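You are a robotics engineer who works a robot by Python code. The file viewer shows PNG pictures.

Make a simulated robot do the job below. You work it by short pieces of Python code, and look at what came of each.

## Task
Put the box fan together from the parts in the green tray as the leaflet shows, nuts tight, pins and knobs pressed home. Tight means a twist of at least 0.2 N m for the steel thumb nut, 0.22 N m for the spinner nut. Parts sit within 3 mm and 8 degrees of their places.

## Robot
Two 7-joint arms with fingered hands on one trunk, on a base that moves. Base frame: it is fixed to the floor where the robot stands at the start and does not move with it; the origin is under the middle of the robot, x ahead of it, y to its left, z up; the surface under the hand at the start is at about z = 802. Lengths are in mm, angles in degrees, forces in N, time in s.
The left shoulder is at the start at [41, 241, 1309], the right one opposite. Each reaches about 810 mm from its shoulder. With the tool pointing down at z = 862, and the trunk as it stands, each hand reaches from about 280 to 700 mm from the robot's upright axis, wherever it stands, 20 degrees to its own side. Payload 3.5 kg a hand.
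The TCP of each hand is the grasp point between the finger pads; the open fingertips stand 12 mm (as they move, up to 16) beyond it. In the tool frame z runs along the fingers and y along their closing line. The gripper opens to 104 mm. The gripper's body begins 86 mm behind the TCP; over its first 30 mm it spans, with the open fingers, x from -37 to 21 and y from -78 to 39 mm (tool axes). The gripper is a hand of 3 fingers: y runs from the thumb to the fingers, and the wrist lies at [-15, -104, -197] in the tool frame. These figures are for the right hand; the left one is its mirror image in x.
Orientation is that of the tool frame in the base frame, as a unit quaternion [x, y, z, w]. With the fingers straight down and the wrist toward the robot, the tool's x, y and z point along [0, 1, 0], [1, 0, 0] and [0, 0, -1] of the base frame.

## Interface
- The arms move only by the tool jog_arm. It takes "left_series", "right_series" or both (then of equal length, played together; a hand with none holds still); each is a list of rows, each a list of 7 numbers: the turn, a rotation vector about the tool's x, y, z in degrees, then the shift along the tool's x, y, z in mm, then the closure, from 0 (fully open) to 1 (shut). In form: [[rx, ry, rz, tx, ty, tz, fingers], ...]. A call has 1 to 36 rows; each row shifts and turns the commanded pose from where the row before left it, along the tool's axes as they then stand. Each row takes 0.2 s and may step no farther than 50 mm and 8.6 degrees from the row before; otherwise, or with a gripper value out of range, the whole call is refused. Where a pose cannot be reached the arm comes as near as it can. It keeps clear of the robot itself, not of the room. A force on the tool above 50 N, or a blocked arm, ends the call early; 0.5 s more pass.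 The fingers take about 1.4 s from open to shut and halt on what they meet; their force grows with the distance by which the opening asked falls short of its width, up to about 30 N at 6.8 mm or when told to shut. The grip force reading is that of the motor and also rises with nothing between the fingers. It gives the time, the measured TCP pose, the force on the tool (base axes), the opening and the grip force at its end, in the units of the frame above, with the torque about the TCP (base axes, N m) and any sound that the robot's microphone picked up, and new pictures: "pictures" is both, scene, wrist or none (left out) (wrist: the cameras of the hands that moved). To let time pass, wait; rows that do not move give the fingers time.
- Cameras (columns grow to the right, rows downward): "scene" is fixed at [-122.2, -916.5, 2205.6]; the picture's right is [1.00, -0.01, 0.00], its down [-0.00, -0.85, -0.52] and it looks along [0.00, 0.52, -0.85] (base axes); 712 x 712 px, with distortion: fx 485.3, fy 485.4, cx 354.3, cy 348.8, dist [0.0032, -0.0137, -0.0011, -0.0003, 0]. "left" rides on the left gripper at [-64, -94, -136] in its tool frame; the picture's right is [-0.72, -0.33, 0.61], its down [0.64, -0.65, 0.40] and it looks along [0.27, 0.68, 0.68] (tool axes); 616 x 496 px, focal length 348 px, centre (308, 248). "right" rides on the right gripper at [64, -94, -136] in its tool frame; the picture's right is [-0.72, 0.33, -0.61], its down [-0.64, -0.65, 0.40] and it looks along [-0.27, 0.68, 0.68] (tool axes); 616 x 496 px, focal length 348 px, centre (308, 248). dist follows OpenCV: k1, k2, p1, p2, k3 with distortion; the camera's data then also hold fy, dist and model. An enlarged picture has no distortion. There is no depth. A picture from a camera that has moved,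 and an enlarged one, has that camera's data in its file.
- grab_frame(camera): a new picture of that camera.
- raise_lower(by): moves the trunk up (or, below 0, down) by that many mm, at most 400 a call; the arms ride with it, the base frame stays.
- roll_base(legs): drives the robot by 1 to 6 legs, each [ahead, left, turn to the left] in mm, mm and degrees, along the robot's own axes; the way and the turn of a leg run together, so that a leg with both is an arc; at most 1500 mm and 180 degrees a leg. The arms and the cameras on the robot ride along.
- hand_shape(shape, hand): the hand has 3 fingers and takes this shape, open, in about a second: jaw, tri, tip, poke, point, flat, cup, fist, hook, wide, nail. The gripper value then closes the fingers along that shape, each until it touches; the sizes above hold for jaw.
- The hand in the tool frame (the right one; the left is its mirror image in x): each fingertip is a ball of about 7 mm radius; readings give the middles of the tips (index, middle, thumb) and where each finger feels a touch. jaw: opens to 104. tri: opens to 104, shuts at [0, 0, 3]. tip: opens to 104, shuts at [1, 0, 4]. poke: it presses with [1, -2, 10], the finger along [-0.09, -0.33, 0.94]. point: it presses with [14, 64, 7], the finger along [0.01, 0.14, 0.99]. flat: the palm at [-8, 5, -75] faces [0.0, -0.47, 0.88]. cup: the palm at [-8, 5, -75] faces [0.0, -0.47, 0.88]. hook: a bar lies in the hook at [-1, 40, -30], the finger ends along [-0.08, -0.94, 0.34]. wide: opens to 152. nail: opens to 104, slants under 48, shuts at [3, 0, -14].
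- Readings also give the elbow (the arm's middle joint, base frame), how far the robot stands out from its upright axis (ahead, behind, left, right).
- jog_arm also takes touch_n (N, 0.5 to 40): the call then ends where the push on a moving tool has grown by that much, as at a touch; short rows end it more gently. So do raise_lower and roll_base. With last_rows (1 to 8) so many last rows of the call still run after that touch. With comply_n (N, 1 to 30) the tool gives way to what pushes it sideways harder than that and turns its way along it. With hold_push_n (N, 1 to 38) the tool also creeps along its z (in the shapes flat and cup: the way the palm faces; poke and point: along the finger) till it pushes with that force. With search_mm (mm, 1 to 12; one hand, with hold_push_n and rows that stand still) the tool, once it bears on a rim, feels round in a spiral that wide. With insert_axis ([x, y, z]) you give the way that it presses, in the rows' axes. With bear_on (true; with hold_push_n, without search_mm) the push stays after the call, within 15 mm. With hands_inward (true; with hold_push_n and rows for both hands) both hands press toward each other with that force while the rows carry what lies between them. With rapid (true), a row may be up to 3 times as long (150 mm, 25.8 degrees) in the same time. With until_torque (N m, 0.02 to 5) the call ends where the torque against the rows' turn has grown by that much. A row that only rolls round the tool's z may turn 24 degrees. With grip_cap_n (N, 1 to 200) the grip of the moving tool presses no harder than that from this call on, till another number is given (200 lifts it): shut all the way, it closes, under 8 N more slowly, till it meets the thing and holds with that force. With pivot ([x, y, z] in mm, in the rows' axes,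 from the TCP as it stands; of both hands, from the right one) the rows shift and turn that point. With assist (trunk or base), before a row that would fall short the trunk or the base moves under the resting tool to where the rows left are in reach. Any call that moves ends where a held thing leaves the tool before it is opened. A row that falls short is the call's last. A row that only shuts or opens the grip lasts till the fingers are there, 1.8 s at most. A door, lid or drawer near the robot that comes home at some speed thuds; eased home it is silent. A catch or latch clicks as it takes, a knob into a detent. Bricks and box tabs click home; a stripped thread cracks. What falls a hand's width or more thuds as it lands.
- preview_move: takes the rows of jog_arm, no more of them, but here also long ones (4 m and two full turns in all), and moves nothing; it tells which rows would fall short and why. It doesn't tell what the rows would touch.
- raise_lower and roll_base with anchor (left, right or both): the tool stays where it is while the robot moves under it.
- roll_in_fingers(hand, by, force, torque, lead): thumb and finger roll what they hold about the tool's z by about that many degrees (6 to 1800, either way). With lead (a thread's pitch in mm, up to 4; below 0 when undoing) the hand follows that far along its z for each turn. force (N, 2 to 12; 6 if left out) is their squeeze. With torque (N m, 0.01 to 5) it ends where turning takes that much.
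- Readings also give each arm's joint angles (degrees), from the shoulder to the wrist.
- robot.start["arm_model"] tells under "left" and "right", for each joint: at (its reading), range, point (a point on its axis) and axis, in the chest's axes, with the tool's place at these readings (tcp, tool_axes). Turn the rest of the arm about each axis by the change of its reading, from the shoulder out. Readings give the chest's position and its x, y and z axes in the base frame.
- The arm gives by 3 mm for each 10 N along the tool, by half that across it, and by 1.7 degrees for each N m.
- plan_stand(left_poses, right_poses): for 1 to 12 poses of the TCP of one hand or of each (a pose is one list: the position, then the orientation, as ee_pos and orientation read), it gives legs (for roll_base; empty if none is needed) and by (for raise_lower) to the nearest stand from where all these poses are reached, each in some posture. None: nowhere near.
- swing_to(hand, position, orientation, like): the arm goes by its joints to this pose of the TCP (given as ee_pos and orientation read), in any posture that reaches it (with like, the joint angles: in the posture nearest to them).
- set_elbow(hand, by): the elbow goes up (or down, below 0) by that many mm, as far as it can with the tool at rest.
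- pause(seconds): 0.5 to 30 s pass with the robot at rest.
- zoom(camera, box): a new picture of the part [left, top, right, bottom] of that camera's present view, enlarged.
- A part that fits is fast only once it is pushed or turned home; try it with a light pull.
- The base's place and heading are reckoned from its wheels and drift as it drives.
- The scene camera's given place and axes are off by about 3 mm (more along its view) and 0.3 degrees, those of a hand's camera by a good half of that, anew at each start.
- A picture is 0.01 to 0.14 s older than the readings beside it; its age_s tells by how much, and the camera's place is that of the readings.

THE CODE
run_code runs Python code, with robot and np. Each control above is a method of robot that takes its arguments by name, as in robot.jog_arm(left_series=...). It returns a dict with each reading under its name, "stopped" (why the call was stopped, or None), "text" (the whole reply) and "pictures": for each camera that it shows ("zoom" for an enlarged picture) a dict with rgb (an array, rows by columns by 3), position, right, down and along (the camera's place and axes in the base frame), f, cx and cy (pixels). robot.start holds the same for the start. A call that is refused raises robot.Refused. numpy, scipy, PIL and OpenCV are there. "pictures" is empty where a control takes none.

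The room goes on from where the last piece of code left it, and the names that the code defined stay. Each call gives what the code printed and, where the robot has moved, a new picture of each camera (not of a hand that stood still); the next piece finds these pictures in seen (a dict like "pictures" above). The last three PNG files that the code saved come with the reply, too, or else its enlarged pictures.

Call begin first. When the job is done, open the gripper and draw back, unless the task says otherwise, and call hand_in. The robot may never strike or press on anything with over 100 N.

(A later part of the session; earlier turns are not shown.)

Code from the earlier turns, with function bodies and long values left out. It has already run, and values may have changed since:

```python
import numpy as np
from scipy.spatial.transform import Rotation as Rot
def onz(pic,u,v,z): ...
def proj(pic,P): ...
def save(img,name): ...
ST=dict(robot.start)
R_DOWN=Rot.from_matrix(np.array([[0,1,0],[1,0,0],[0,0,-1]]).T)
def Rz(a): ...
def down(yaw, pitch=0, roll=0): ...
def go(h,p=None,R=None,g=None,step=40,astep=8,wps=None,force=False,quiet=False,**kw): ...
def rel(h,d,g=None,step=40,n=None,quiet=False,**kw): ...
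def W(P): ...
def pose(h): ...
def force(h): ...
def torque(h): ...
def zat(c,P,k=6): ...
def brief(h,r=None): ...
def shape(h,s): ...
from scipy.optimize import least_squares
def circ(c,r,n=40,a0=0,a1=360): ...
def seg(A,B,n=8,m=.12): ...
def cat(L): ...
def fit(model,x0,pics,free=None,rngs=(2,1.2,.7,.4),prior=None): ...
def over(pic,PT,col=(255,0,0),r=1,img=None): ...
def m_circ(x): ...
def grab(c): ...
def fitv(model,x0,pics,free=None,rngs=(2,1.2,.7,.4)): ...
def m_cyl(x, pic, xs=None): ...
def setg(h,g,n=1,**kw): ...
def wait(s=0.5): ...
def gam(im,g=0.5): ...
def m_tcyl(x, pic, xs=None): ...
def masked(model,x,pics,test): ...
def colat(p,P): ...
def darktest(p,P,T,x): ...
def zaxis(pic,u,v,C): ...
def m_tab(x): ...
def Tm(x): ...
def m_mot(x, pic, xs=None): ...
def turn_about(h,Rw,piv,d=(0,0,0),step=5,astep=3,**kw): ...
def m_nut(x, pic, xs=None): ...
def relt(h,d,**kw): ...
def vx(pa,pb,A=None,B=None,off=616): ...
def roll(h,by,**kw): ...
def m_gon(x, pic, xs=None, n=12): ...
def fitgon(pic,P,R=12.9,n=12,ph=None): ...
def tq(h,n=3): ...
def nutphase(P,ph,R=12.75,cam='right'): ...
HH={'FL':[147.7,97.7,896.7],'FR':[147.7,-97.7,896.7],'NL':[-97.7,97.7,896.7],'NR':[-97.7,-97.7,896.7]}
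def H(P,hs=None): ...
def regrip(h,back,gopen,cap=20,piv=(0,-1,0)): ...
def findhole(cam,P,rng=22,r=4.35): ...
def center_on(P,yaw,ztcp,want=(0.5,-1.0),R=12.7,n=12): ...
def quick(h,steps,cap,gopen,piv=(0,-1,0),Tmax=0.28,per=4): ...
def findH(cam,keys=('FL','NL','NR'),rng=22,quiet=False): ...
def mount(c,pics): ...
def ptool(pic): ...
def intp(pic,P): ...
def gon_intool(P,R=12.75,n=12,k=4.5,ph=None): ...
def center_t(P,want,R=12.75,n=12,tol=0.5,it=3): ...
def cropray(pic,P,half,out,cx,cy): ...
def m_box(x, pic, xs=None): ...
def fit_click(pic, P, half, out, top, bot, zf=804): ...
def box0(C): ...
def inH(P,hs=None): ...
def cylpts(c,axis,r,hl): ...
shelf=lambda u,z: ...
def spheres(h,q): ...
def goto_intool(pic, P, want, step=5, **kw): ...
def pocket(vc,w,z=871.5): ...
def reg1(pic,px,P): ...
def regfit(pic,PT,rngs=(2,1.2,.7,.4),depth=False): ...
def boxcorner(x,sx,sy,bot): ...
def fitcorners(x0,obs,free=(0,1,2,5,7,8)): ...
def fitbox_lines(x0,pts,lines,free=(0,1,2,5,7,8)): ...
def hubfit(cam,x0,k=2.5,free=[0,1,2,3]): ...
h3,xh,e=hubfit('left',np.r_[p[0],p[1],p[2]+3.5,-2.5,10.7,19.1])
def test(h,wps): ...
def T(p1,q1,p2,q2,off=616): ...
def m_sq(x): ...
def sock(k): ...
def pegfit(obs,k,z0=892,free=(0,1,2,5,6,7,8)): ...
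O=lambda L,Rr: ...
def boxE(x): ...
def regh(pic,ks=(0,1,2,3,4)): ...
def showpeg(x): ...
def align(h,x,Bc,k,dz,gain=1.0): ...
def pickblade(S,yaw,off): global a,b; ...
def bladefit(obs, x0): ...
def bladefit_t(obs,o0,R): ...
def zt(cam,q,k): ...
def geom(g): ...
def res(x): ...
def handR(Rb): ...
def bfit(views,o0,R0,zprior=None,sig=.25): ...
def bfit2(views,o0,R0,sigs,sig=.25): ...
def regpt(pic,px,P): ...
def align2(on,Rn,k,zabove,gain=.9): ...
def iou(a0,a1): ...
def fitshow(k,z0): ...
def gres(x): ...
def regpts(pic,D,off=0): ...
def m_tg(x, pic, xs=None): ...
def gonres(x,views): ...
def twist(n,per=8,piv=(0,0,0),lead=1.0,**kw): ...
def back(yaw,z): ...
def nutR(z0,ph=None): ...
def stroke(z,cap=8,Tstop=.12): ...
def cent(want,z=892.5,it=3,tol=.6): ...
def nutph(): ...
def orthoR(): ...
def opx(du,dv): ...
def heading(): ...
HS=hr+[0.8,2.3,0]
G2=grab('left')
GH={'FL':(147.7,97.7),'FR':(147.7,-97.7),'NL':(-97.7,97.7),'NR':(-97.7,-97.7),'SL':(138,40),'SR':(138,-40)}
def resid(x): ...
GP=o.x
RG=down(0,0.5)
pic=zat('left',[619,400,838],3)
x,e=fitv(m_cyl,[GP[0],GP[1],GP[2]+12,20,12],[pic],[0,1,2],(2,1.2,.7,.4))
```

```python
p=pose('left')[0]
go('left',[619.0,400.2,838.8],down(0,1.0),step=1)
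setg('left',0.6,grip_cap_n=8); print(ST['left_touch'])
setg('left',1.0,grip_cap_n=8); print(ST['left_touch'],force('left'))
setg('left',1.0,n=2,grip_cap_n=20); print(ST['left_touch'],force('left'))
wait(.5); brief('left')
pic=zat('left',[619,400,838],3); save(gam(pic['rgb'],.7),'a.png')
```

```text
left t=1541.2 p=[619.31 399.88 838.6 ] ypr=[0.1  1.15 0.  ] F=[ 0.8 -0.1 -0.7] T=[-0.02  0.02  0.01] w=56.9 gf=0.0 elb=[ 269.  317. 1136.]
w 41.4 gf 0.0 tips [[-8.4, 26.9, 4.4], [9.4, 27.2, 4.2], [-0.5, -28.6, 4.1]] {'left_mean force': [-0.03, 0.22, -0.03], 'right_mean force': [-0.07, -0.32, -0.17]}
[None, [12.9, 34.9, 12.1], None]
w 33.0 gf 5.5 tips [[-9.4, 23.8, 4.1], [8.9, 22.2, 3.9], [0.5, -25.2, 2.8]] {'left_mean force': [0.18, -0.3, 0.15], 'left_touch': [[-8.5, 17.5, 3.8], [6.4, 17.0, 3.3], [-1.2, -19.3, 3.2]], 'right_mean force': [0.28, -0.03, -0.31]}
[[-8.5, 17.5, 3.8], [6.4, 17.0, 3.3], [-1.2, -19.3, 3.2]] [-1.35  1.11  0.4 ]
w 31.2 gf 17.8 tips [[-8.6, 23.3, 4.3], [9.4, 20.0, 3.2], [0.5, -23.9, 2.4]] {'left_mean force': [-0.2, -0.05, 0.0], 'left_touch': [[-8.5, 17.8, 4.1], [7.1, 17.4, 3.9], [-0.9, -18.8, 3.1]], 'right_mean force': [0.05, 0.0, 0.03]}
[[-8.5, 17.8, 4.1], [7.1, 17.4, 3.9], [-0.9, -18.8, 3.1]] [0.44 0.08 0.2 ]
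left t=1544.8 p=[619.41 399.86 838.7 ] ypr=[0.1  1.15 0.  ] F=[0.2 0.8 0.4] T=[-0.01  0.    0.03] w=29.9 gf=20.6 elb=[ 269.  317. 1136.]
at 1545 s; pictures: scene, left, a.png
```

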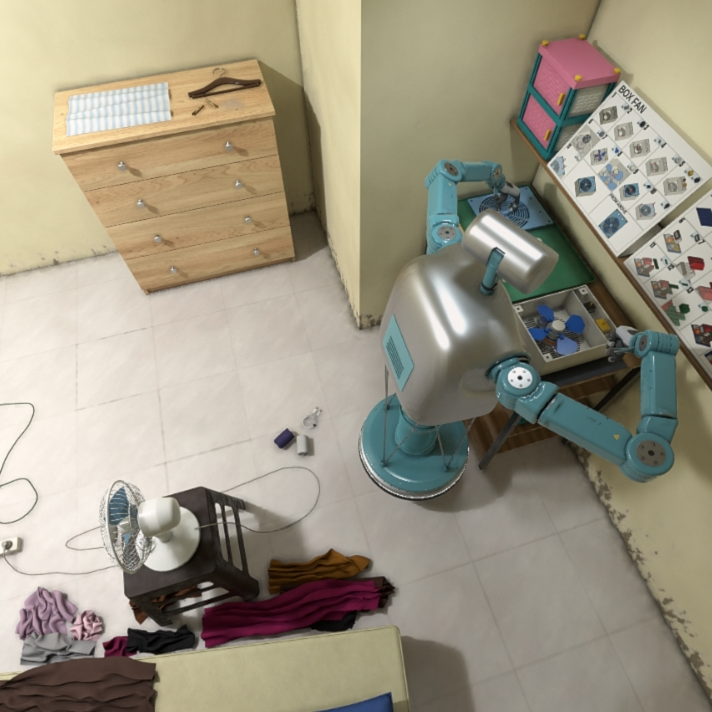

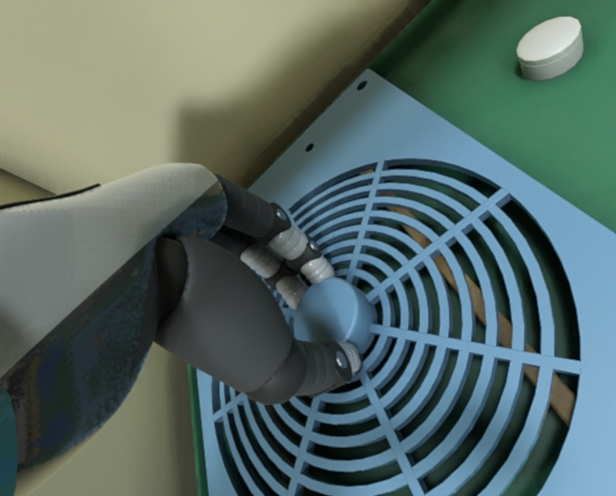

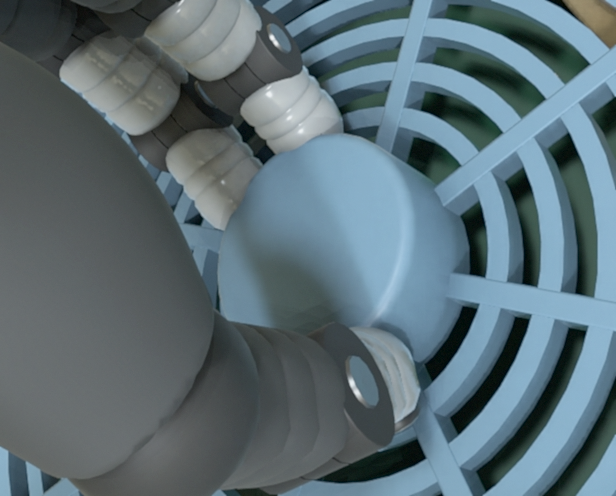

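```python
wait(1); print(ST['left_grip_width'],ST['left_touch'],ST['left_fingertips'])
r=rel('left',[0,0,8],step=1.5)
wait(1); print(ST['left_grip_width'],ST['left_touch'],ST['left_fingertips'],W(ST['left_mean force']),torque('left'))
wait(2); print(ST['left_grip_width'],ST['left_touch'],ST['left_fingertips'],W(ST['left_mean force']),torque('left'))
pic=zat('left',[619,400,846],3); save(gam(pic['rgb'],.7),'a.png')
```

```text
29.2 [[-7.7, 17.8, 4.4], [7.7, 17.2, 4.6], [-0.8, -19.3, 3.0]] [[-8.8, 21.7, 4.8], [9.4, 20.0, 3.2], [0.5, -23.9, 2.4]]
left t=1547.4 p=[617.49 400.41 846.8 ] ypr=[-0.06  1.15  0.  ] F=[-0.1 -0.8 -0.9] T=[-0.06  0.02 -0.01] w=29.1 gf=19.9 elb=[ 267.  318. 1139.]
  left_touch: [[-8.0, 17.5, 4.1], [6.8, 16.7, 3.9], [-1.0, -19.4, 3.0]]
29.1 [[-7.8, 17.9, 4.5], [7.6, 16.7, 4.5], [-0.5, -19.2, 2.8]] [[-9.2, 22.9, 3.8], [9.4, 20.0, 3.2], [0.5, -23.9, 2.4]] [-0.03  0.54 -1.47] [ 0.04  0.03 -0.02]
29.1 [[-8.8, 17.4, 4.1], [5.4, 17.0, 3.1], [-1.7, -18.1, 3.1]] [[-9.2, 22.9, 3.8], [9.4, 20.0, 3.2], [-0.6, -24.0, 3.4]] [ 0.03  0.05 -1.62] [ 0.01  0.05 -0.03]
at 1550 s; pictures: scene, left, a.png
```

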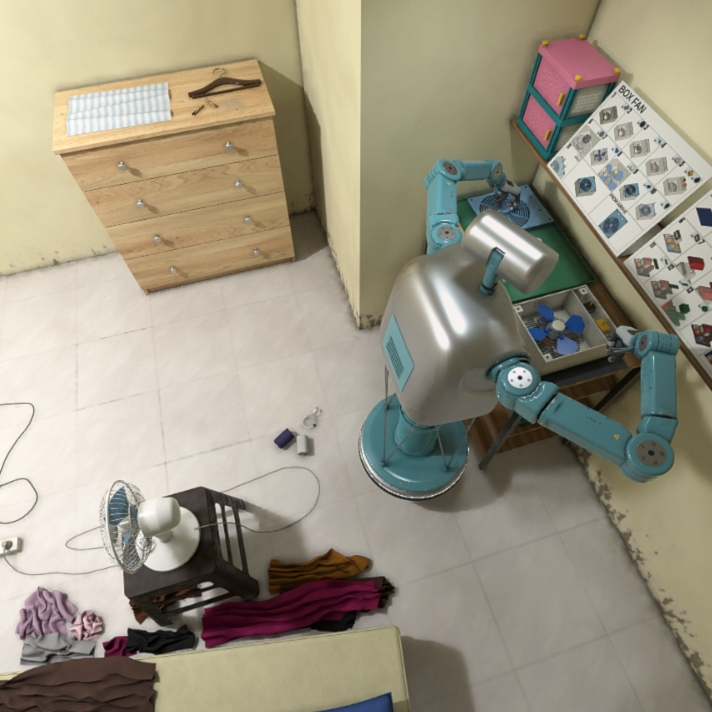

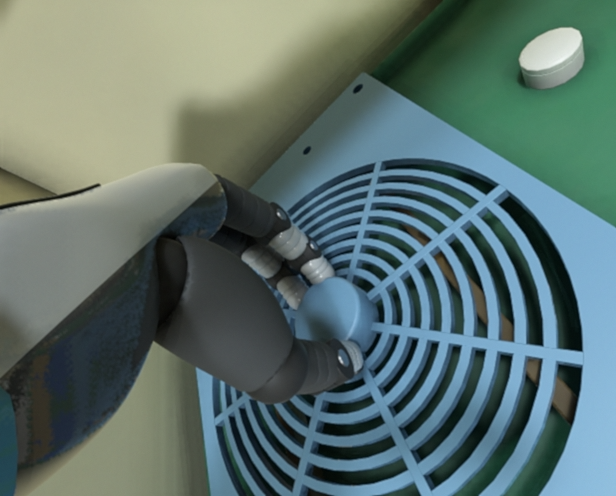

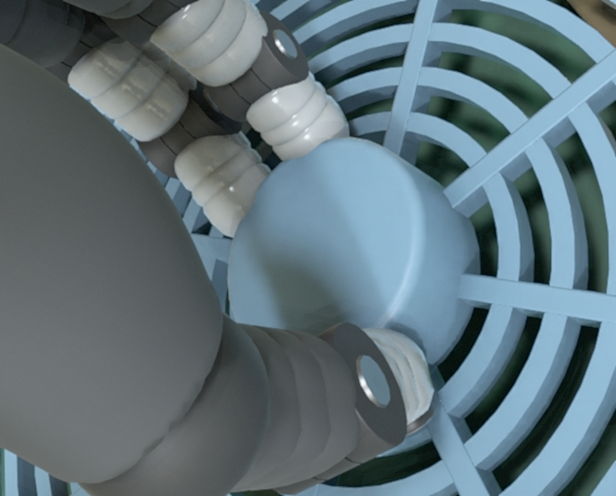

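```python
r=rel('left',[-10,-10,12],step=3); wait(1)
def GT(x):
    R=Rz(x[3])*Rot.from_euler('xy',[x[4],x[5]],degrees=True); return R,np.array(x[:3])
def gmodel(parts,x):
    P,T_=cat(parts); R,t=GT(x); return R.apply(P)+t,R.apply(T_)
# check dims on the earlier flat picture
for nm,A_,B_,ax in (('right',[-110,-110,0],[160,-110,0],1),('far',[160,-110,0],[160,110,0],0),('near',[-110,-110,0],[-110,0,0],0),('left',[-50,110,0],[160,110,0],1)):
    def mm(d):
        o=np.zeros(3); o[ax]=d[0]; return gmodel([seg(np.array(A_)+o,np.array(B_)+o,20)],[*GP,0,0])
    print(nm,fit(mm,[0.],[G2],None,(2,1.2,.7)))
print('ring',fit(lambda d:gmodel([circ([0,0,0],d[0],40,-200,-60)],[*GP,0,0]),[99.],[G2],None,(2,1.2,.7)))
p,R=pose('left'); x0=np.array([p[0]-.5,p[1],p[2]-12.5,0,0,0])
def gp(x,q): R,t=GT(x); return R.apply(q)+t
ZG=[zat('left',gp(x0,q),k) for q,k in (([143,-70,0],5),([0,-90,0],3),([-70,-40,0],3))]
save(np.hstack([gam(z['rgb'],.7) for z in ZG]),'a.png')
```

```text
left t=1552.2 p=[608.21 390.17 858.3 ] ypr=[ 0.01  1.05 -0.07] F=[-0.1 -0.1 -1.9] T=[ 0.03  0.03 -0.02] w=29.4 gf=19.7 elb=[ 248.  322. 1147.]
  left_touch: [[-8.4, 18.1, 4.1], [6.6, 16.8, 4.3], [-1.2, -19.7, 2.6]]
right (array([-0.14]), 0.0843069008779117)
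far (array([0.69]), 0.06330427117790206)
near (array([-0.2]), 0.07786033565707172)
left (array([0.79]), 0.03080901313705023)
ring (array([99.37]), 0.09486735181640488)
at 1553 s; pictures: scene, left, a.png
```

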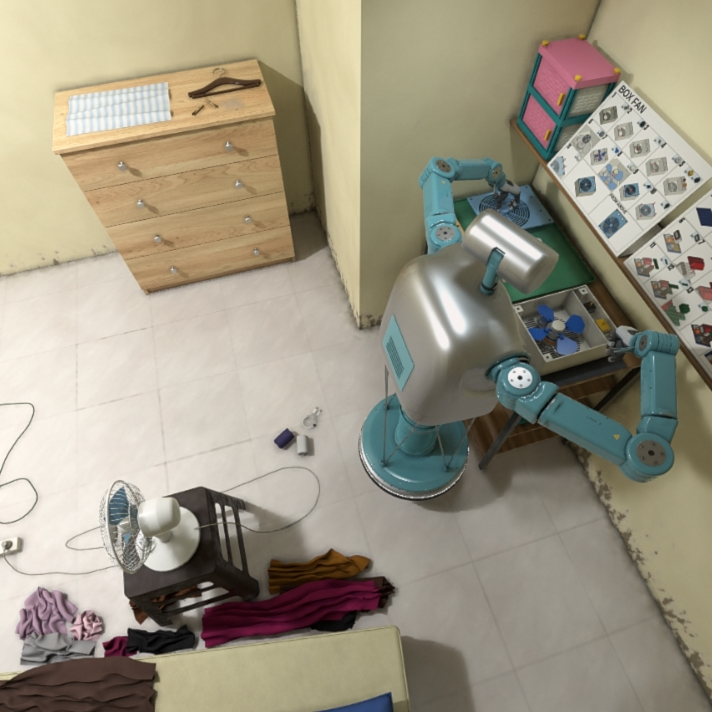

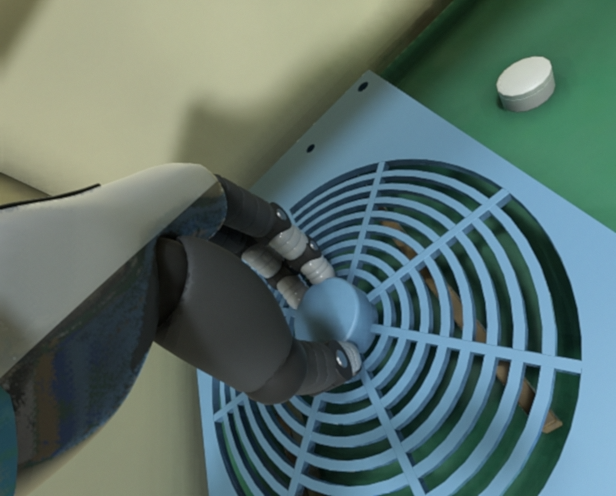

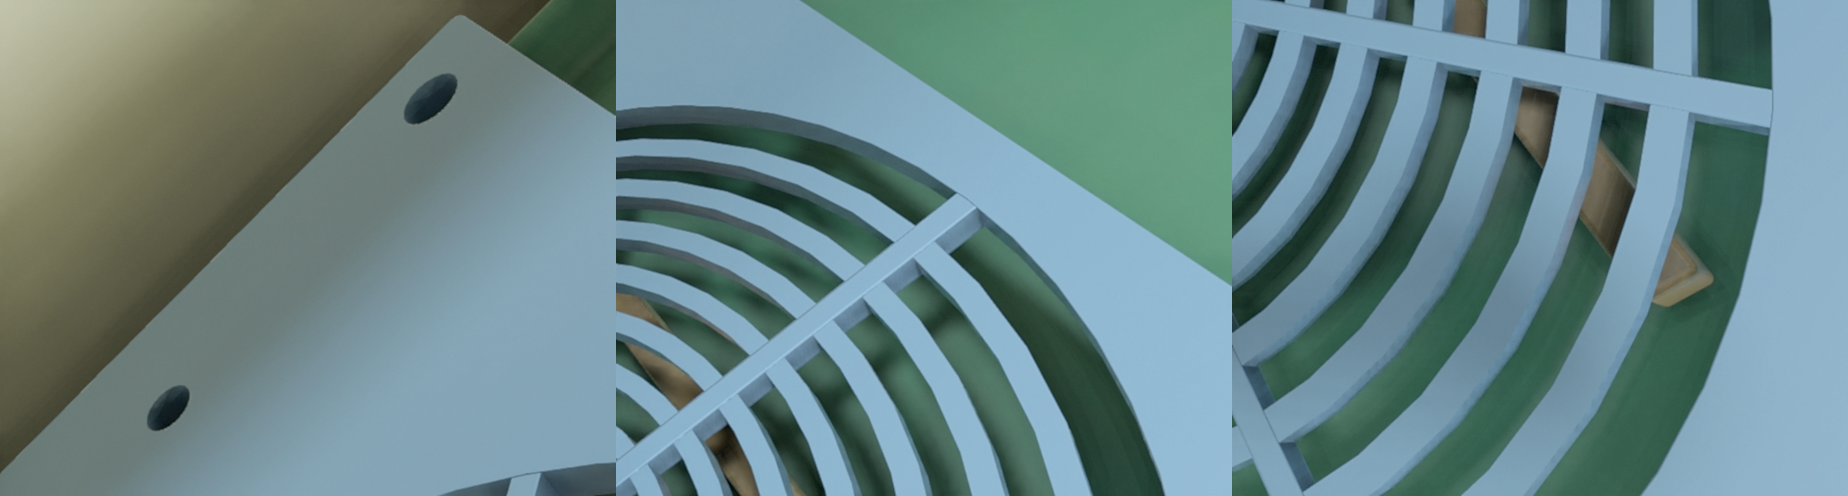

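```python
def spoke(an,w=2.0,r0=24,r1=96):
    R=Rz(an); out=[]
    for s in(-1,1):
        rr=np.array([27.5,36.5,45.5,54.5,63.5,72.5,81.5,96.])
        out.append((R.apply(np.stack([rr,0*rr+s*w,0*rr],1)),np.tile(R.apply([1,0,0]),(len(rr),1))))
    return cat(out)
GM_L=[seg([-40,-110.2,0],[160,-110.2,0],24,.03),seg([160.3,-110,0],[160.3,-10,0],14,.05),circ([0,0,0],99.3,40,-175,-20),circ([*GH['FR'],0],4.5,16),circ([*GH['SR'],0],4.05,16),seg([-80,110.2,0],[-30,110.2,0],6)]
def gfit(x0,pics,parts,free=None,rngs=(4,2.5,1.5,.8,.4)):
    return fit(lambda x:gmodel(parts,x),x0,pics,free,rngs)
F0=grab('left')
xg,e=gfit(x0,[F0]+ZG,GM_L); print(xg,e)
save(np.hstack([over(z,gmodel(GM_L,xg),img=gam(z['rgb'],.7)) for z in [F0,ZG[0],ZG[1]]]),'a.png')
def g_intool(pic,x):
    p,R=ptool(pic); Rg,t=GT(x); return R.inv().apply(t-p),R.inv()*Rg
GI=g_intool(F0,xg); print(GI[0],(R_DOWN*GI[1]).as_euler('xyz',degrees=True))
```

```text
[609.22 391.11 846.7    0.11   0.2    0.46] 0.0
[-0.9  -1.48 12.05] [ 0.18  1.63 -0.06]
at 1553 s; pictures: a.png
```

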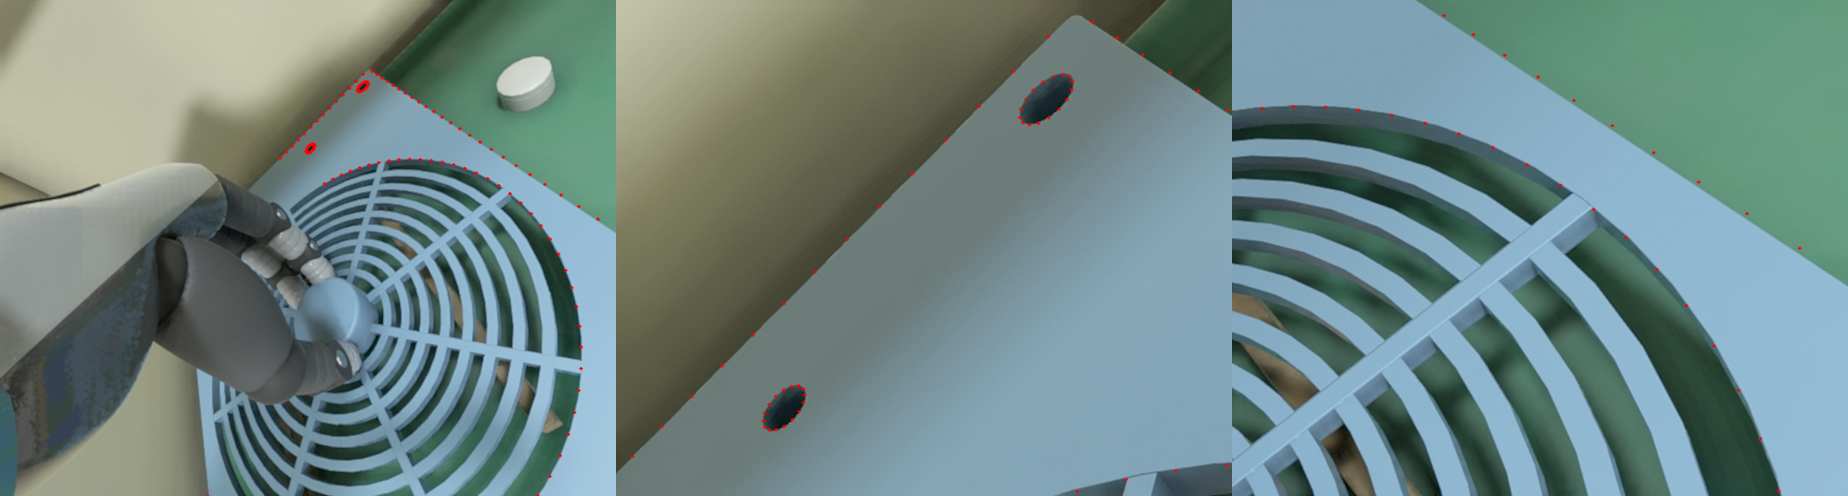

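```python
RG=down(0,1.3)
ok=True
for P in ([595,300,878],[575,160,895],[545,90,948]):
    r=go('left',P,RG,step=14,quiet=True)
    print(pose('left')[0],ST['left_grip_width'],ST['left_touch'],force('left'))
    if r['stopped'] or ST['left_grip_width']<26: ok=False;break
wait(.5)
F1=grab('left'); p,R=ptool(F1); t=p+R.apply(GI[0]); x0=[*t,0,0,0]
xg,e=gfit(x0,[F1],GM_L); print(xg,e,g_intool(F1,xg)[0])
save(np.hstack([over(F1,gmodel(GM_L,xg),img=gam(F1['rgb'],.7)),gam(grab('right')['rgb'],.7)]),'a.png')
```

```text
[595.77 301.46 878.3 ] 29.4 [[-7.5, 17.9, 4.0], [5.6, 16.6, 4.4], [-0.6, -19.3, 3.4]] [-0.11  0.34 -1.6 ]
[574.25 158.56 894.1 ] 28.9 [[-8.1, 18.6, 4.4], [6.1, 17.0, 4.0], [-0.7, -19.4, 2.9]] [-0.59 -0.25 -2.3 ]
[543.8  90.1 948.6] 29.3 [[-9.2, 18.1, 3.8], [6.3, 17.2, 4.1], [-1.6, -18.8, 3.2]] [-0.08 -0.29 -2.1 ]
[543.53  89.17 937.33  -0.19   0.14   0.87] 0.074228536177311 [-1.24 -1.94 10.97]
at 1560 s; pictures: scene, left, a.png
```

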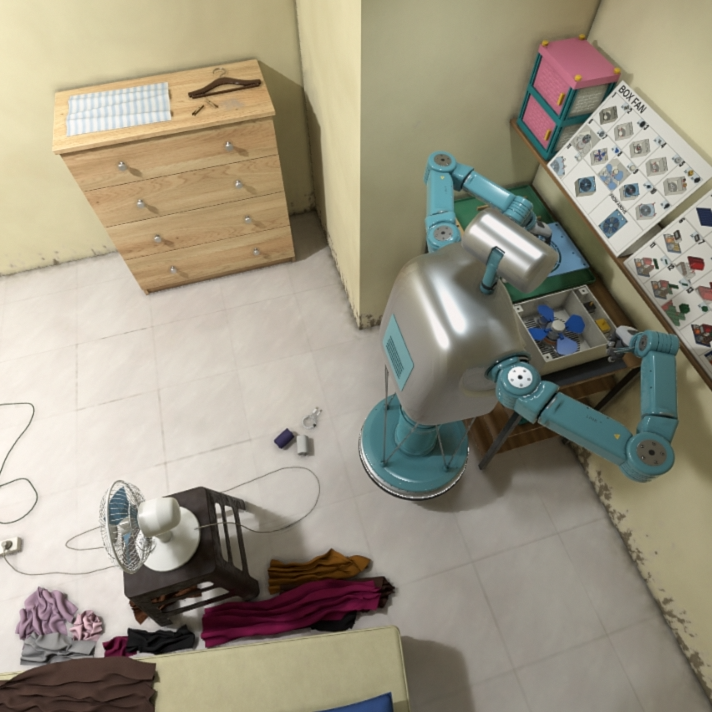

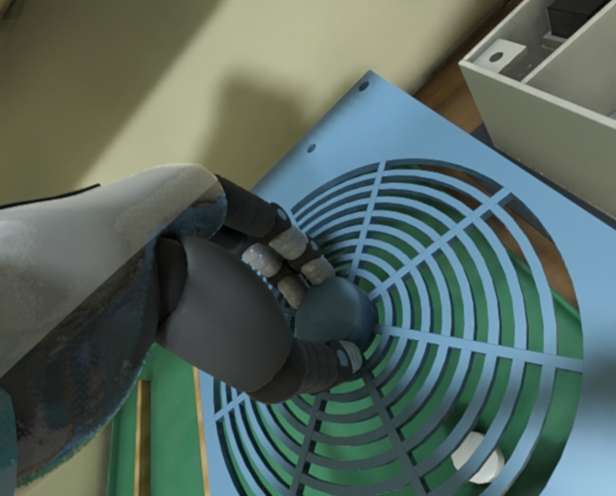

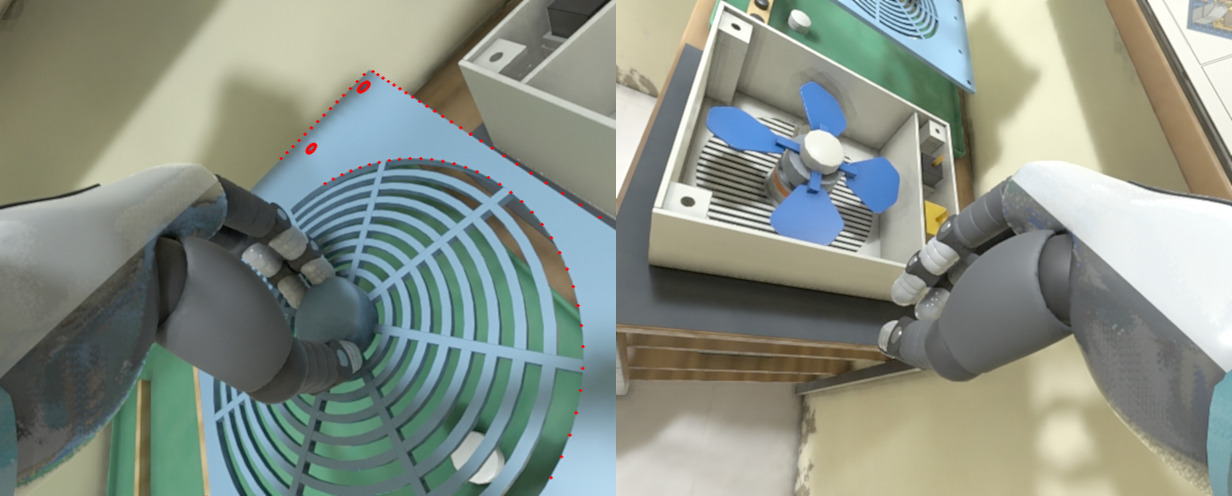

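```python
print(HH)
def campic(h,p,R):
    s=1 if h=='right' else -1
    return dict(position=np.array(p)+R.apply([64*s,-94,-136]),right=R.apply([-0.72,0.33*s,-0.61*s]),down=R.apply([-0.64*s,-0.65,0.40]),along=R.apply([-0.27*s,0.68,0.68]),f=348,cx=308,cy=248)
pts=np.array([H([147.7,97.7,897]),H([147.7,-97.7,897]),H([-97.7,97.7,897]),H([-97.7,-97.7,897]),H([138,40,912]),H([138,-40,912]),H([165,-115,900])])
for P,yw,pt in (([518,-386,1021],60,-3),([520,-400,1000],35,-3),([540,-400,1000],45,0),([520,-380,1020],35,-5),([540,-390,1010],40,-10),([500,-400,1000],30,0)):
    print(P,yw,pt,proj(campic('right',P,down(yw,pt)),pts).round(0).tolist())
```

```text
{'FL': [147.7, 97.7, 896.7], 'FR': [147.7, -97.7, 896.7], 'NL': [-97.7, 97.7, 896.7], 'NR': [-97.7, -97.7, 896.7]}
[518, -386, 1021] 60 -3 [[323.0, 128.0], [336.0, 262.0], [121.0, 25.0], [76.0, 198.0], [328.0, 153.0], [334.0, 209.0], [351.0, 278.0]]
[520, -400, 1000] 35 -3 [[228.0, 33.0], [296.0, 187.0], [-105.0, -56.0], [-25.0, 220.0], [246.0, 64.0], [275.0, 130.0], [316.0, 199.0]]
[540, -400, 1000] 45 0 [[251.0, 69.0], [297.0, 214.0], [-39.0, -43.0], [-37.0, 193.0], [263.0, 96.0], [283.0, 157.0], [316.0, 228.0]]
[520, -380, 1020] 35 -5 [[232.0, 53.0], [297.0, 208.0], [-85.0, -8.0], [-6.0, 260.0], [250.0, 87.0], [277.0, 153.0], [316.0, 219.0]]
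[540, -390, 1010] 40 -10 [[256.0, 28.0], [307.0, 194.0], [-68.0, -57.0], [-23.0, 216.0], [269.0, 63.0], [290.0, 134.0], [327.0, 207.0]]
[500, -400, 1000] 30 0 [[210.0, 34.0], [290.0, 183.0], [-127.0, -42.0], [-6.0, 235.0], [232.0, 65.0], [266.0, 129.0], [309.0, 193.0]]
at 1560 s; pictures: none, as the robot has not moved
```

```python
for P,yw,pt in (([505,-385,1030],45,-5),([500,-385,1030],45,-2),([495,-380,1030],42,-2),([510,-375,1030],45,-5)):
    print(P,yw,pt,proj(campic('right',P,down(yw,pt)),pts).round(0).tolist())
test('right',[([505,-385,1030],down(45,-5))])
go('right',[505,-385,1030],down(45,-5),step=15)
wait(.5)
RB=grab('right'); save(gam(RB['rgb'],.7),'a.png')
```

```text
[505, -385, 1030] 45 -5 [[281.0, 86.0], [320.0, 227.0], [35.0, 11.0], [53.0, 229.0], [292.0, 115.0], [309.0, 175.0], [337.0, 240.0]]
[500, -385, 1030] 45 -2 [[275.0, 98.0], [316.0, 234.0], [35.0, 23.0], [54.0, 236.0], [286.0, 126.0], [304.0, 184.0], [333.0, 247.0]]
[495, -380, 1030] 42 -2 [[267.0, 94.0], [315.0, 232.0], [20.0, 27.0], [55.0, 248.0], [281.0, 123.0], [301.0, 181.0], [332.0, 243.0]]
[510, -375, 1030] 45 -5 [[279.0, 91.0], [319.0, 235.0], [28.0, 18.0], [45.0, 243.0], [290.0, 121.0], [307.0, 182.0], [336.0, 248.0]]
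[ 505 -385 1030] [45. -5.  0.] (74, 'knuck', 'shelf', 0) 0.1 [114.  60. -89. 126.  92. -66.  23.] every row is in reach
right fingertips at the last pose, as now bent (base frame): [[592.0, -219.0, 1025.0], [607.0, -226.0, 1025.0], [585.0, -243.0, 
right t=1560.9 p=[ 505.2 -385.9 1030.1] ypr=[44.66 -4.78 -0.3 ] F=[ 0.3 -0.8 -0.2] T=[ 0.01 -0.02  0.03] w=10.0 gf=0.0 elb=[ 317. -698. 1197.]
  left_touch: [[-8.9, 17.9, 3.8], [6.2, 16.7, 4.8], [-1.7, -19.8, 3.0]]
at 1561 s; pictures: scene, right, a.png
```

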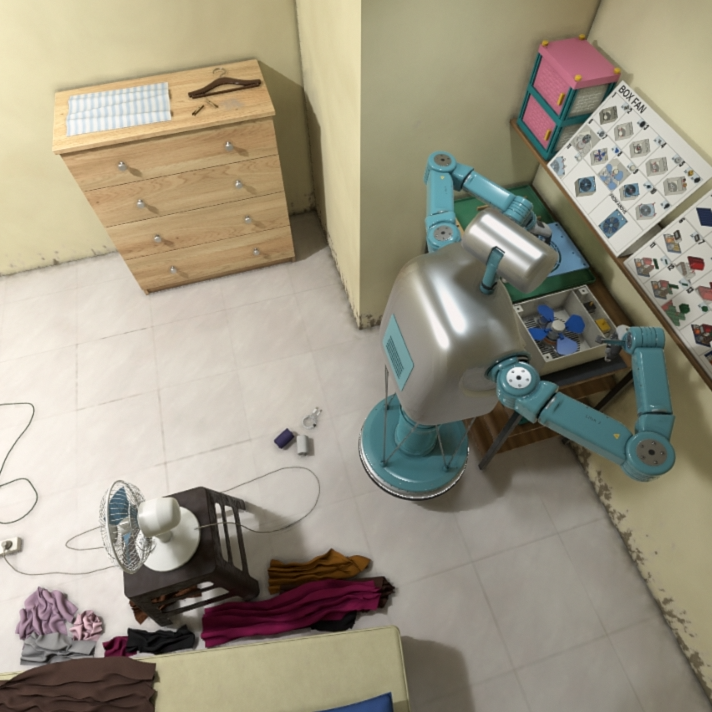

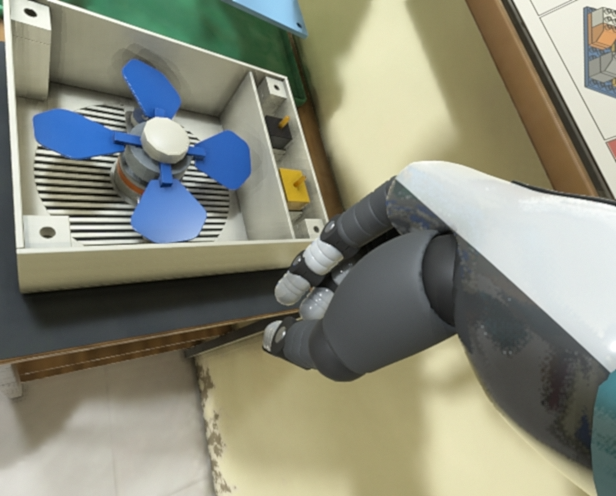

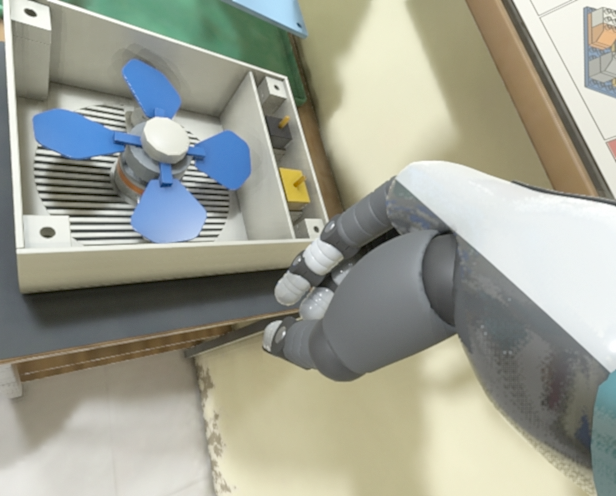

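```python
hob={}
for k in HH:
    P=H(HH[k]); pic=zat('right',P,6)
    Q,sc,res=findhole('right',P,8)
    xx,e=fit(m_circ,[*Q,4.35],[pic],[0,1],(1.2,.7,.4)); u,v=proj(pic,xx[:3])[0]; hob[k]=(pic,u,v); print(k,xx.round(2),round(e,2),round(sc,2))
def resid(x):
    R,t=GT(x); return np.concatenate([proj(hob[k][0],R.apply([*HH[k][:2],0])+t)[0]-hob[k][1:] for k in HH])
o=least_squares(resid,[HS[0],HS[1],896.7,HS[2],0,0]); print(o.x,np.abs(o.fun).max()); XH=o.x
o=least_squares(lambda y:resid([*y,0,0]),[HS[0],HS[1],896.7,HS[2]]); print(o.x,np.abs(o.fun).max())
Z=[zat('right',H(q),6) for q in ([-105,-105,900],[138,-60,905],[145,70,905],[-100,100,900])]
save(np.vstack([np.hstack([gam(z['rgb'],.8) for z in Z[:2]]),np.hstack([gam(z['rgb'],.8) for z in Z[2:]])]),'a.png')
```

```text
FL [657.25 -88.81 896.7    4.35] 0.08 0.96
FR [ 659.85 -283.54  896.7     4.35] 0.05 0.75
NL [412.81 -92.41 896.7    4.35] 0.07 0.97
NR [ 415.36 -286.8   896.7     4.35] 0.03 0.95
[ 511.84 -187.29  895.47    0.75   -0.01   -0.07] 0.2668118670888475
[ 511.85 -187.35  895.52    0.76] 0.7970072015939422
at 1561 s; pictures: a.png
```

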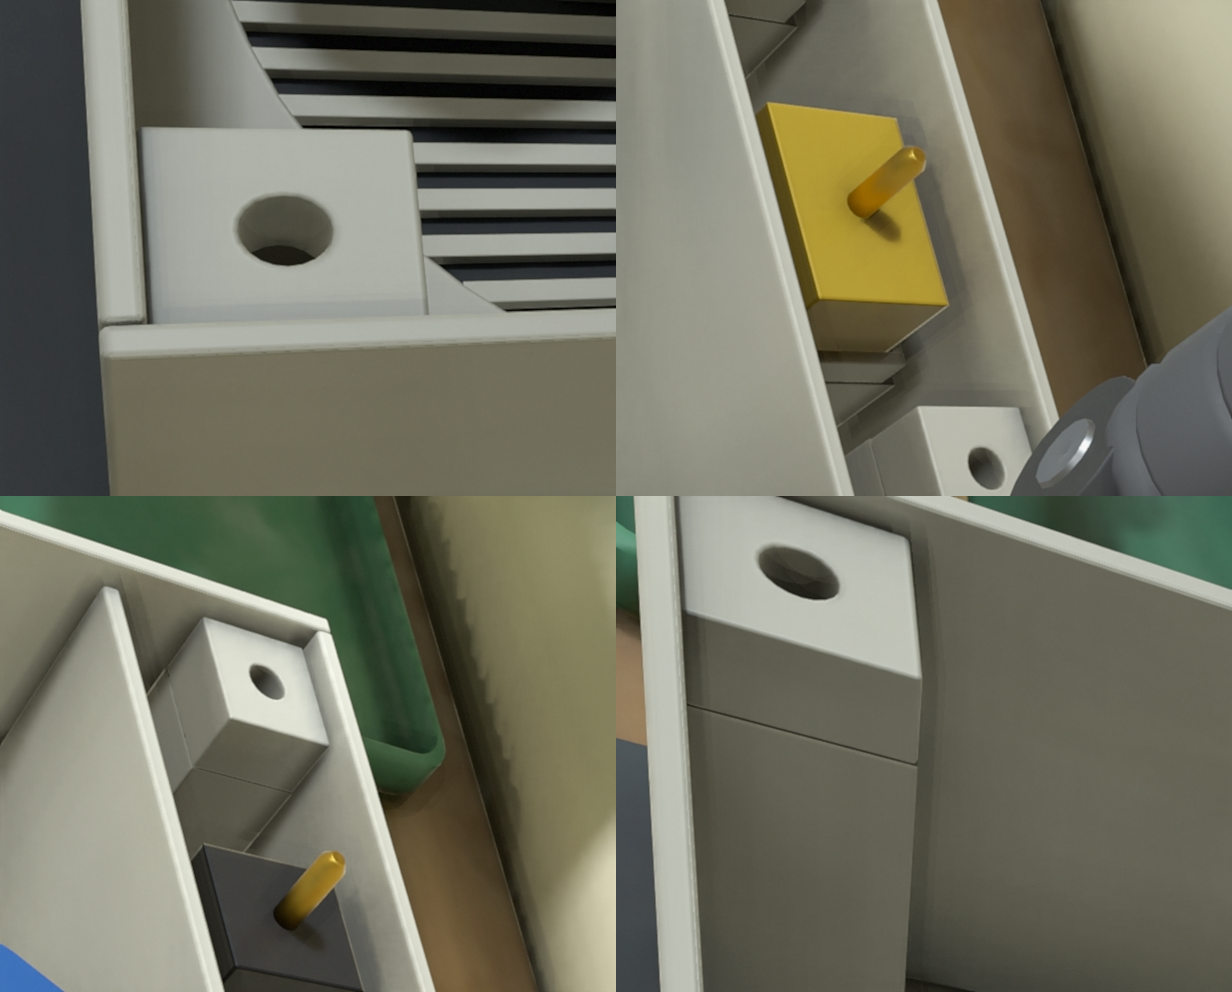

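```python
ZR=3.8
EDG={'near_o':([-114,-105,ZR],[-114,60,ZR],0),'right_i':([-105,-111,ZR],[130,-111,ZR],1),'right_o':([-105,-114,ZR],[130,-114,ZR],1),'far_o':([164,-80,ZR],[164,110,ZR],0),'left_o':([-60,114,ZR],[160,114,ZR],1),'near_i':([-111,-80,ZR],[-111,60,ZR],0)}
ZS=[zat('right',H(q),3.5) for q in ([-85,-80,900],[110,-70,900],[130,60,900],[-80,60,900],[20,-100,900],[20,100,900])]
HE={}
for nm,(A_,B_,ax) in EDG.items():
    def mm(d):
        o=np.zeros(3); o[ax]=d[0]; return gmodel([seg(np.array(A_)+o,np.array(B_)+o,30,.02)],XH)
    d,e=fit(mm,[0.],ZS,None,(1.2,.8,.5)); print(nm,d,e)
    o=np.zeros(3); o[ax]=d[0]; HE[nm]=seg(np.array(A_)+o,np.array(B_)+o,30,.02)
ims=[over(z,gmodel(list(HE.values()),XH),img=gam(z['rgb'],.8)) for z in ZS[:4]]
save(np.vstack([np.hstack(ims[:2]),np.hstack(ims[2:])]),'a.png')
# shafts
R_,t_=GT(XH)
for pic,px in ((Z[1],[(863-616,206),(913-616,155)]),(Z[2],[(288,917-496),(335,859-496)])):
    print([R_.inv().apply(onz(pic,*px[0],t_[2]-3.7)-t_).round(1), R_.inv().apply(onz(pic,*px[1],t_[2]+15)-t_).round(1)])
```

```text
near_o [-0.73] 0.0
right_i [0.92] 0.0
right_o [0.36] 0.0
far_o [-1.43] 0.0
left_o [-0.95] 0.0
near_i [0.35] 0.0
[array([138.5, -40.5,  -3.9]), array([137.3, -39.8,  14.8])]
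[array([139.1,  39.9,  -3.9]), array([138.4,  40.1,  14.8])]
at 1561 s; pictures: a.png
```

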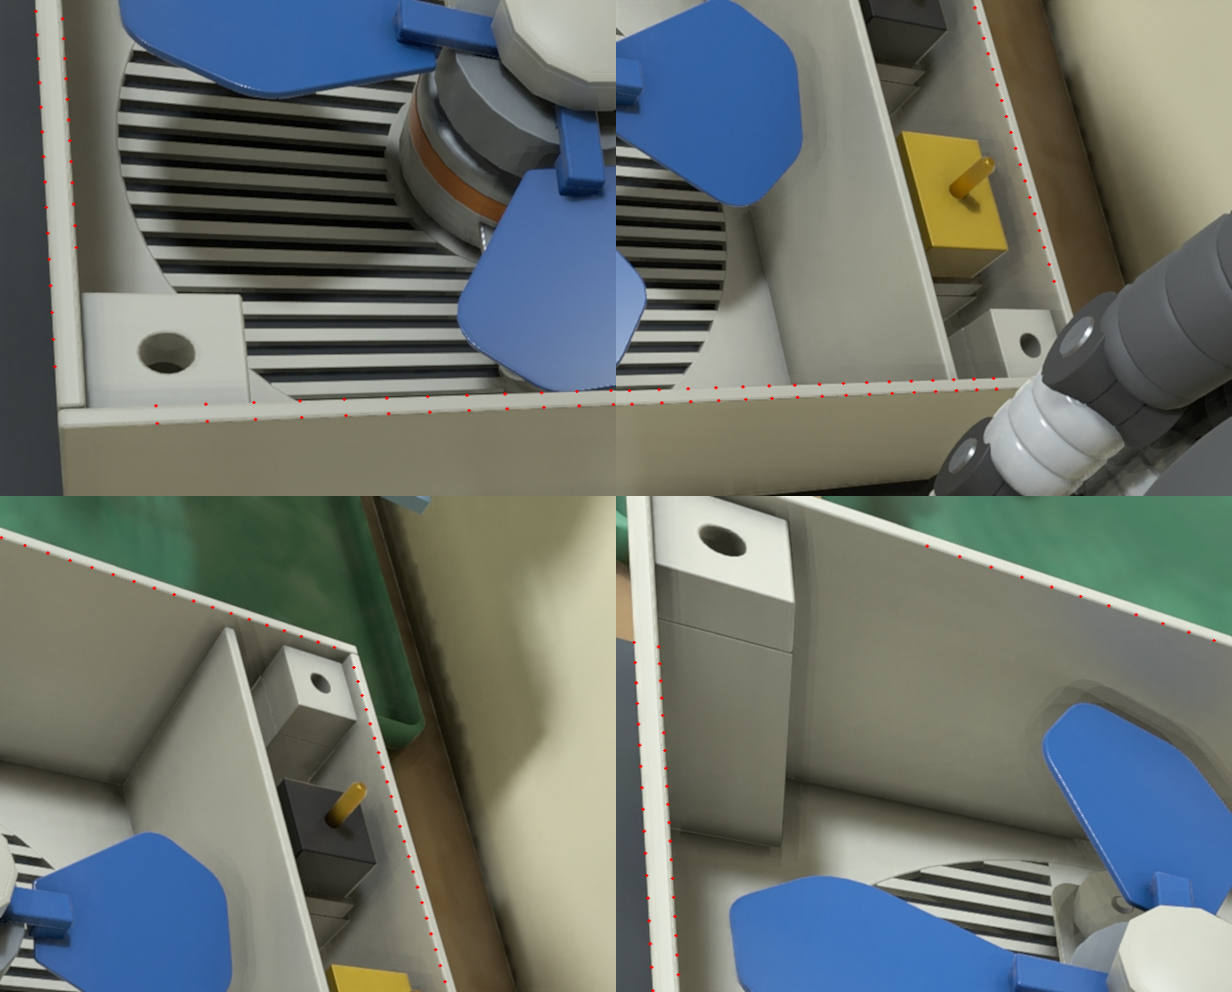

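```python
RG=down(0.9,1.9)
for P in ([525,-40,948],[513.5,-184,944]):
    r=go('left',P,RG,step=12,quiet=True)
    print(pose('left')[0],ST['left_grip_width'],ST['left_touch'],force('left'))
    if r['stopped'] or ST['left_grip_width']<26: break
wait(.6)
GM_R=[seg([-105,-110.2,0],[120,-110.2,0],24,.03),seg([160.3,-60,0],[160.3,110,0],24,.05),seg([-110.2,-105,0],[-110.2,60,0],24,.03)]+[circ([*GH[k],0],4.5,16) for k in('NR','FL','NL')]+[circ([*GH[k],0],4.05,16) for k in('SR','SL')]
R1=grab('right'); p,R=pose('left'); t=p+R.apply(GI[0]); x0=[t[0]-.5,t[1]-2,t[2]-1,.8,0,0]
save(over(R1,gmodel(GM_R,x0),img=gam(R1['rgb'],.8),r=.7),'a.png'); brief('right')
```

```text
[526.45 -41.52 946.9 ] 29.3 [[-9.1, 18.3, 3.2], [6.0, 17.1, 3.9], [-1.7, -19.4, 2.8]] [ 0.49 -0.45 -1.7 ]
[ 512.84 -185.13  945.5 ] 29.3 [[-10.2, 18.1, 3.6], [5.7, 17.0, 4.1], [-0.4, -18.9, 2.5]] [-0.43 -0.4  -1.2 ]
right t=1567.8 p=[ 505.38 -385.64 1030.4 ] ypr=[44.78 -4.7  -0.16] F=[0.7 0.2 0.2] T=[-0.01  0.    0.02] w=10.0 gf=0.1 elb=[ 314. -700. 1201.]
at 1568 s; pictures: scene, left, a.png
```

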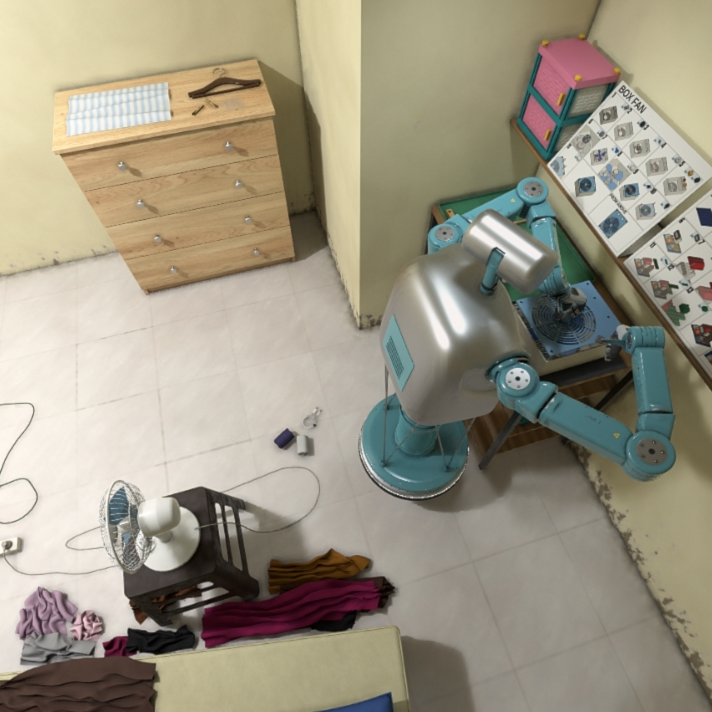

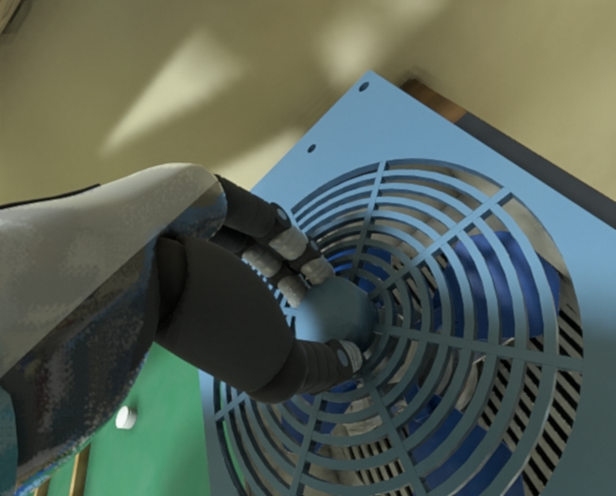

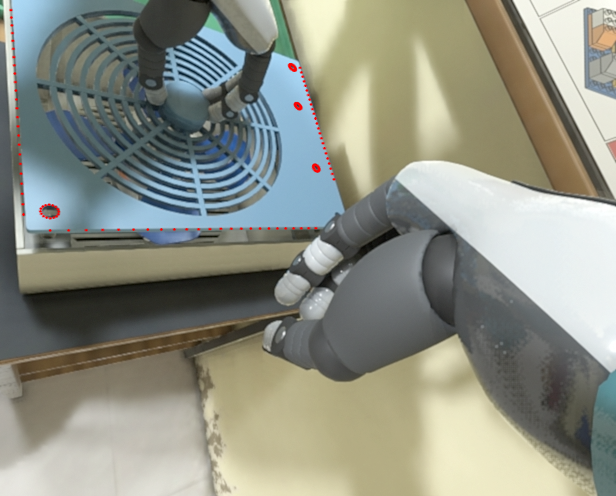

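```python
GM_R=[seg([-105,-110.2,0],[115,-110.2,0],24,.03),seg([160.3,-60,0],[160.3,110,0],24,.05),seg([-110.2,-105,0],[-110.2,60,0],24,.03),circ([0,0,0],99.3,30,-200,-20)]+[circ([*GH[k],0],4.5,16) for k in('NR','FL')]+[circ([*GH[k],0],4.05,16) for k in('SR','SL')]
def gmeas(x0=None,show=True,hfree=(0,1,3)):
    global xg,xh,ZZ
    R1=grab('right')
    if x0 is None:
        p,R=pose('left'); t=p+R.apply(GI[0]); x0=[t[0]-.5,t[1]-2,t[2]-1,.8,0,0]
    ZZ=[zat('right',gp(x0,q),k) for q,k in (([-85,-85,-8],4),([110,-70,-5],4),([135,65,0],4),([-85,40,-5],3.5),([20,-90,-8],3.5))]
    xg,e=gfit(x0,ZZ,GM_R,rngs=(2.5,1.5,.8,.4,.3))
    parts=[HE['near_o'],HE['right_o']]
    xh,e=gfit(XH,ZZ,parts,hfree,rngs=(1.5,1,.6,.4))
    Rg,tg=GT(xg); Rh,th=GT(xh)
    d=Rh.inv().apply(tg-th); an=(Rh.inv()*Rg).as_euler('xyz',degrees=True)
    print('grille',xg.round(2),'housing',xh.round(2)); print('rel pos',d.round(2),'rel rot xyz',an.round(2))
    for k in('SL','SR','NR','NL'): print(k,(Rh.inv().apply(gp(xg,[*GH[k],0])-th)-[*GH[k],0]).round(2),end='  ')
    print()
    if show:
        ims=[over(z,gmodel(parts,xh),col=(0,255,0),img=over(z,gmodel(GM_R,xg),img=gam(z['rgb'],.8))) for z in ZZ[:4]]
        save(np.vstack([np.hstack(ims[:2]),np.hstack(ims[2:])]),'a.png')
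    return d,an
d,an=gmeas()
F1=grab('left'); p,R=ptool(F1); t=p+R.apply(GI[0]); print('left cam',gfit([*t,.8,0,0],[F1],GM_L))
```

```text
grille [ 511.38 -188.13  933.5     1.03   -0.      0.14] housing [ 511.9  -187.47  895.47    0.75   -0.01   -0.07]
rel pos [-0.48 -0.66 38.03] rel rot xyz [0.01 0.21 0.28]
SL [-0.68  0.02 37.51]  SR [-0.28  0.02 37.5 ]  NR [ 0.01 -1.14 38.38]  NL [-0.96 -1.15 38.4 ]  
left cam (array([ 514.48, -186.62,  929.41,    1.23,    0.38,   -0.92]), 0.09801747045634032)
at 1568 s; pictures: a.png
```

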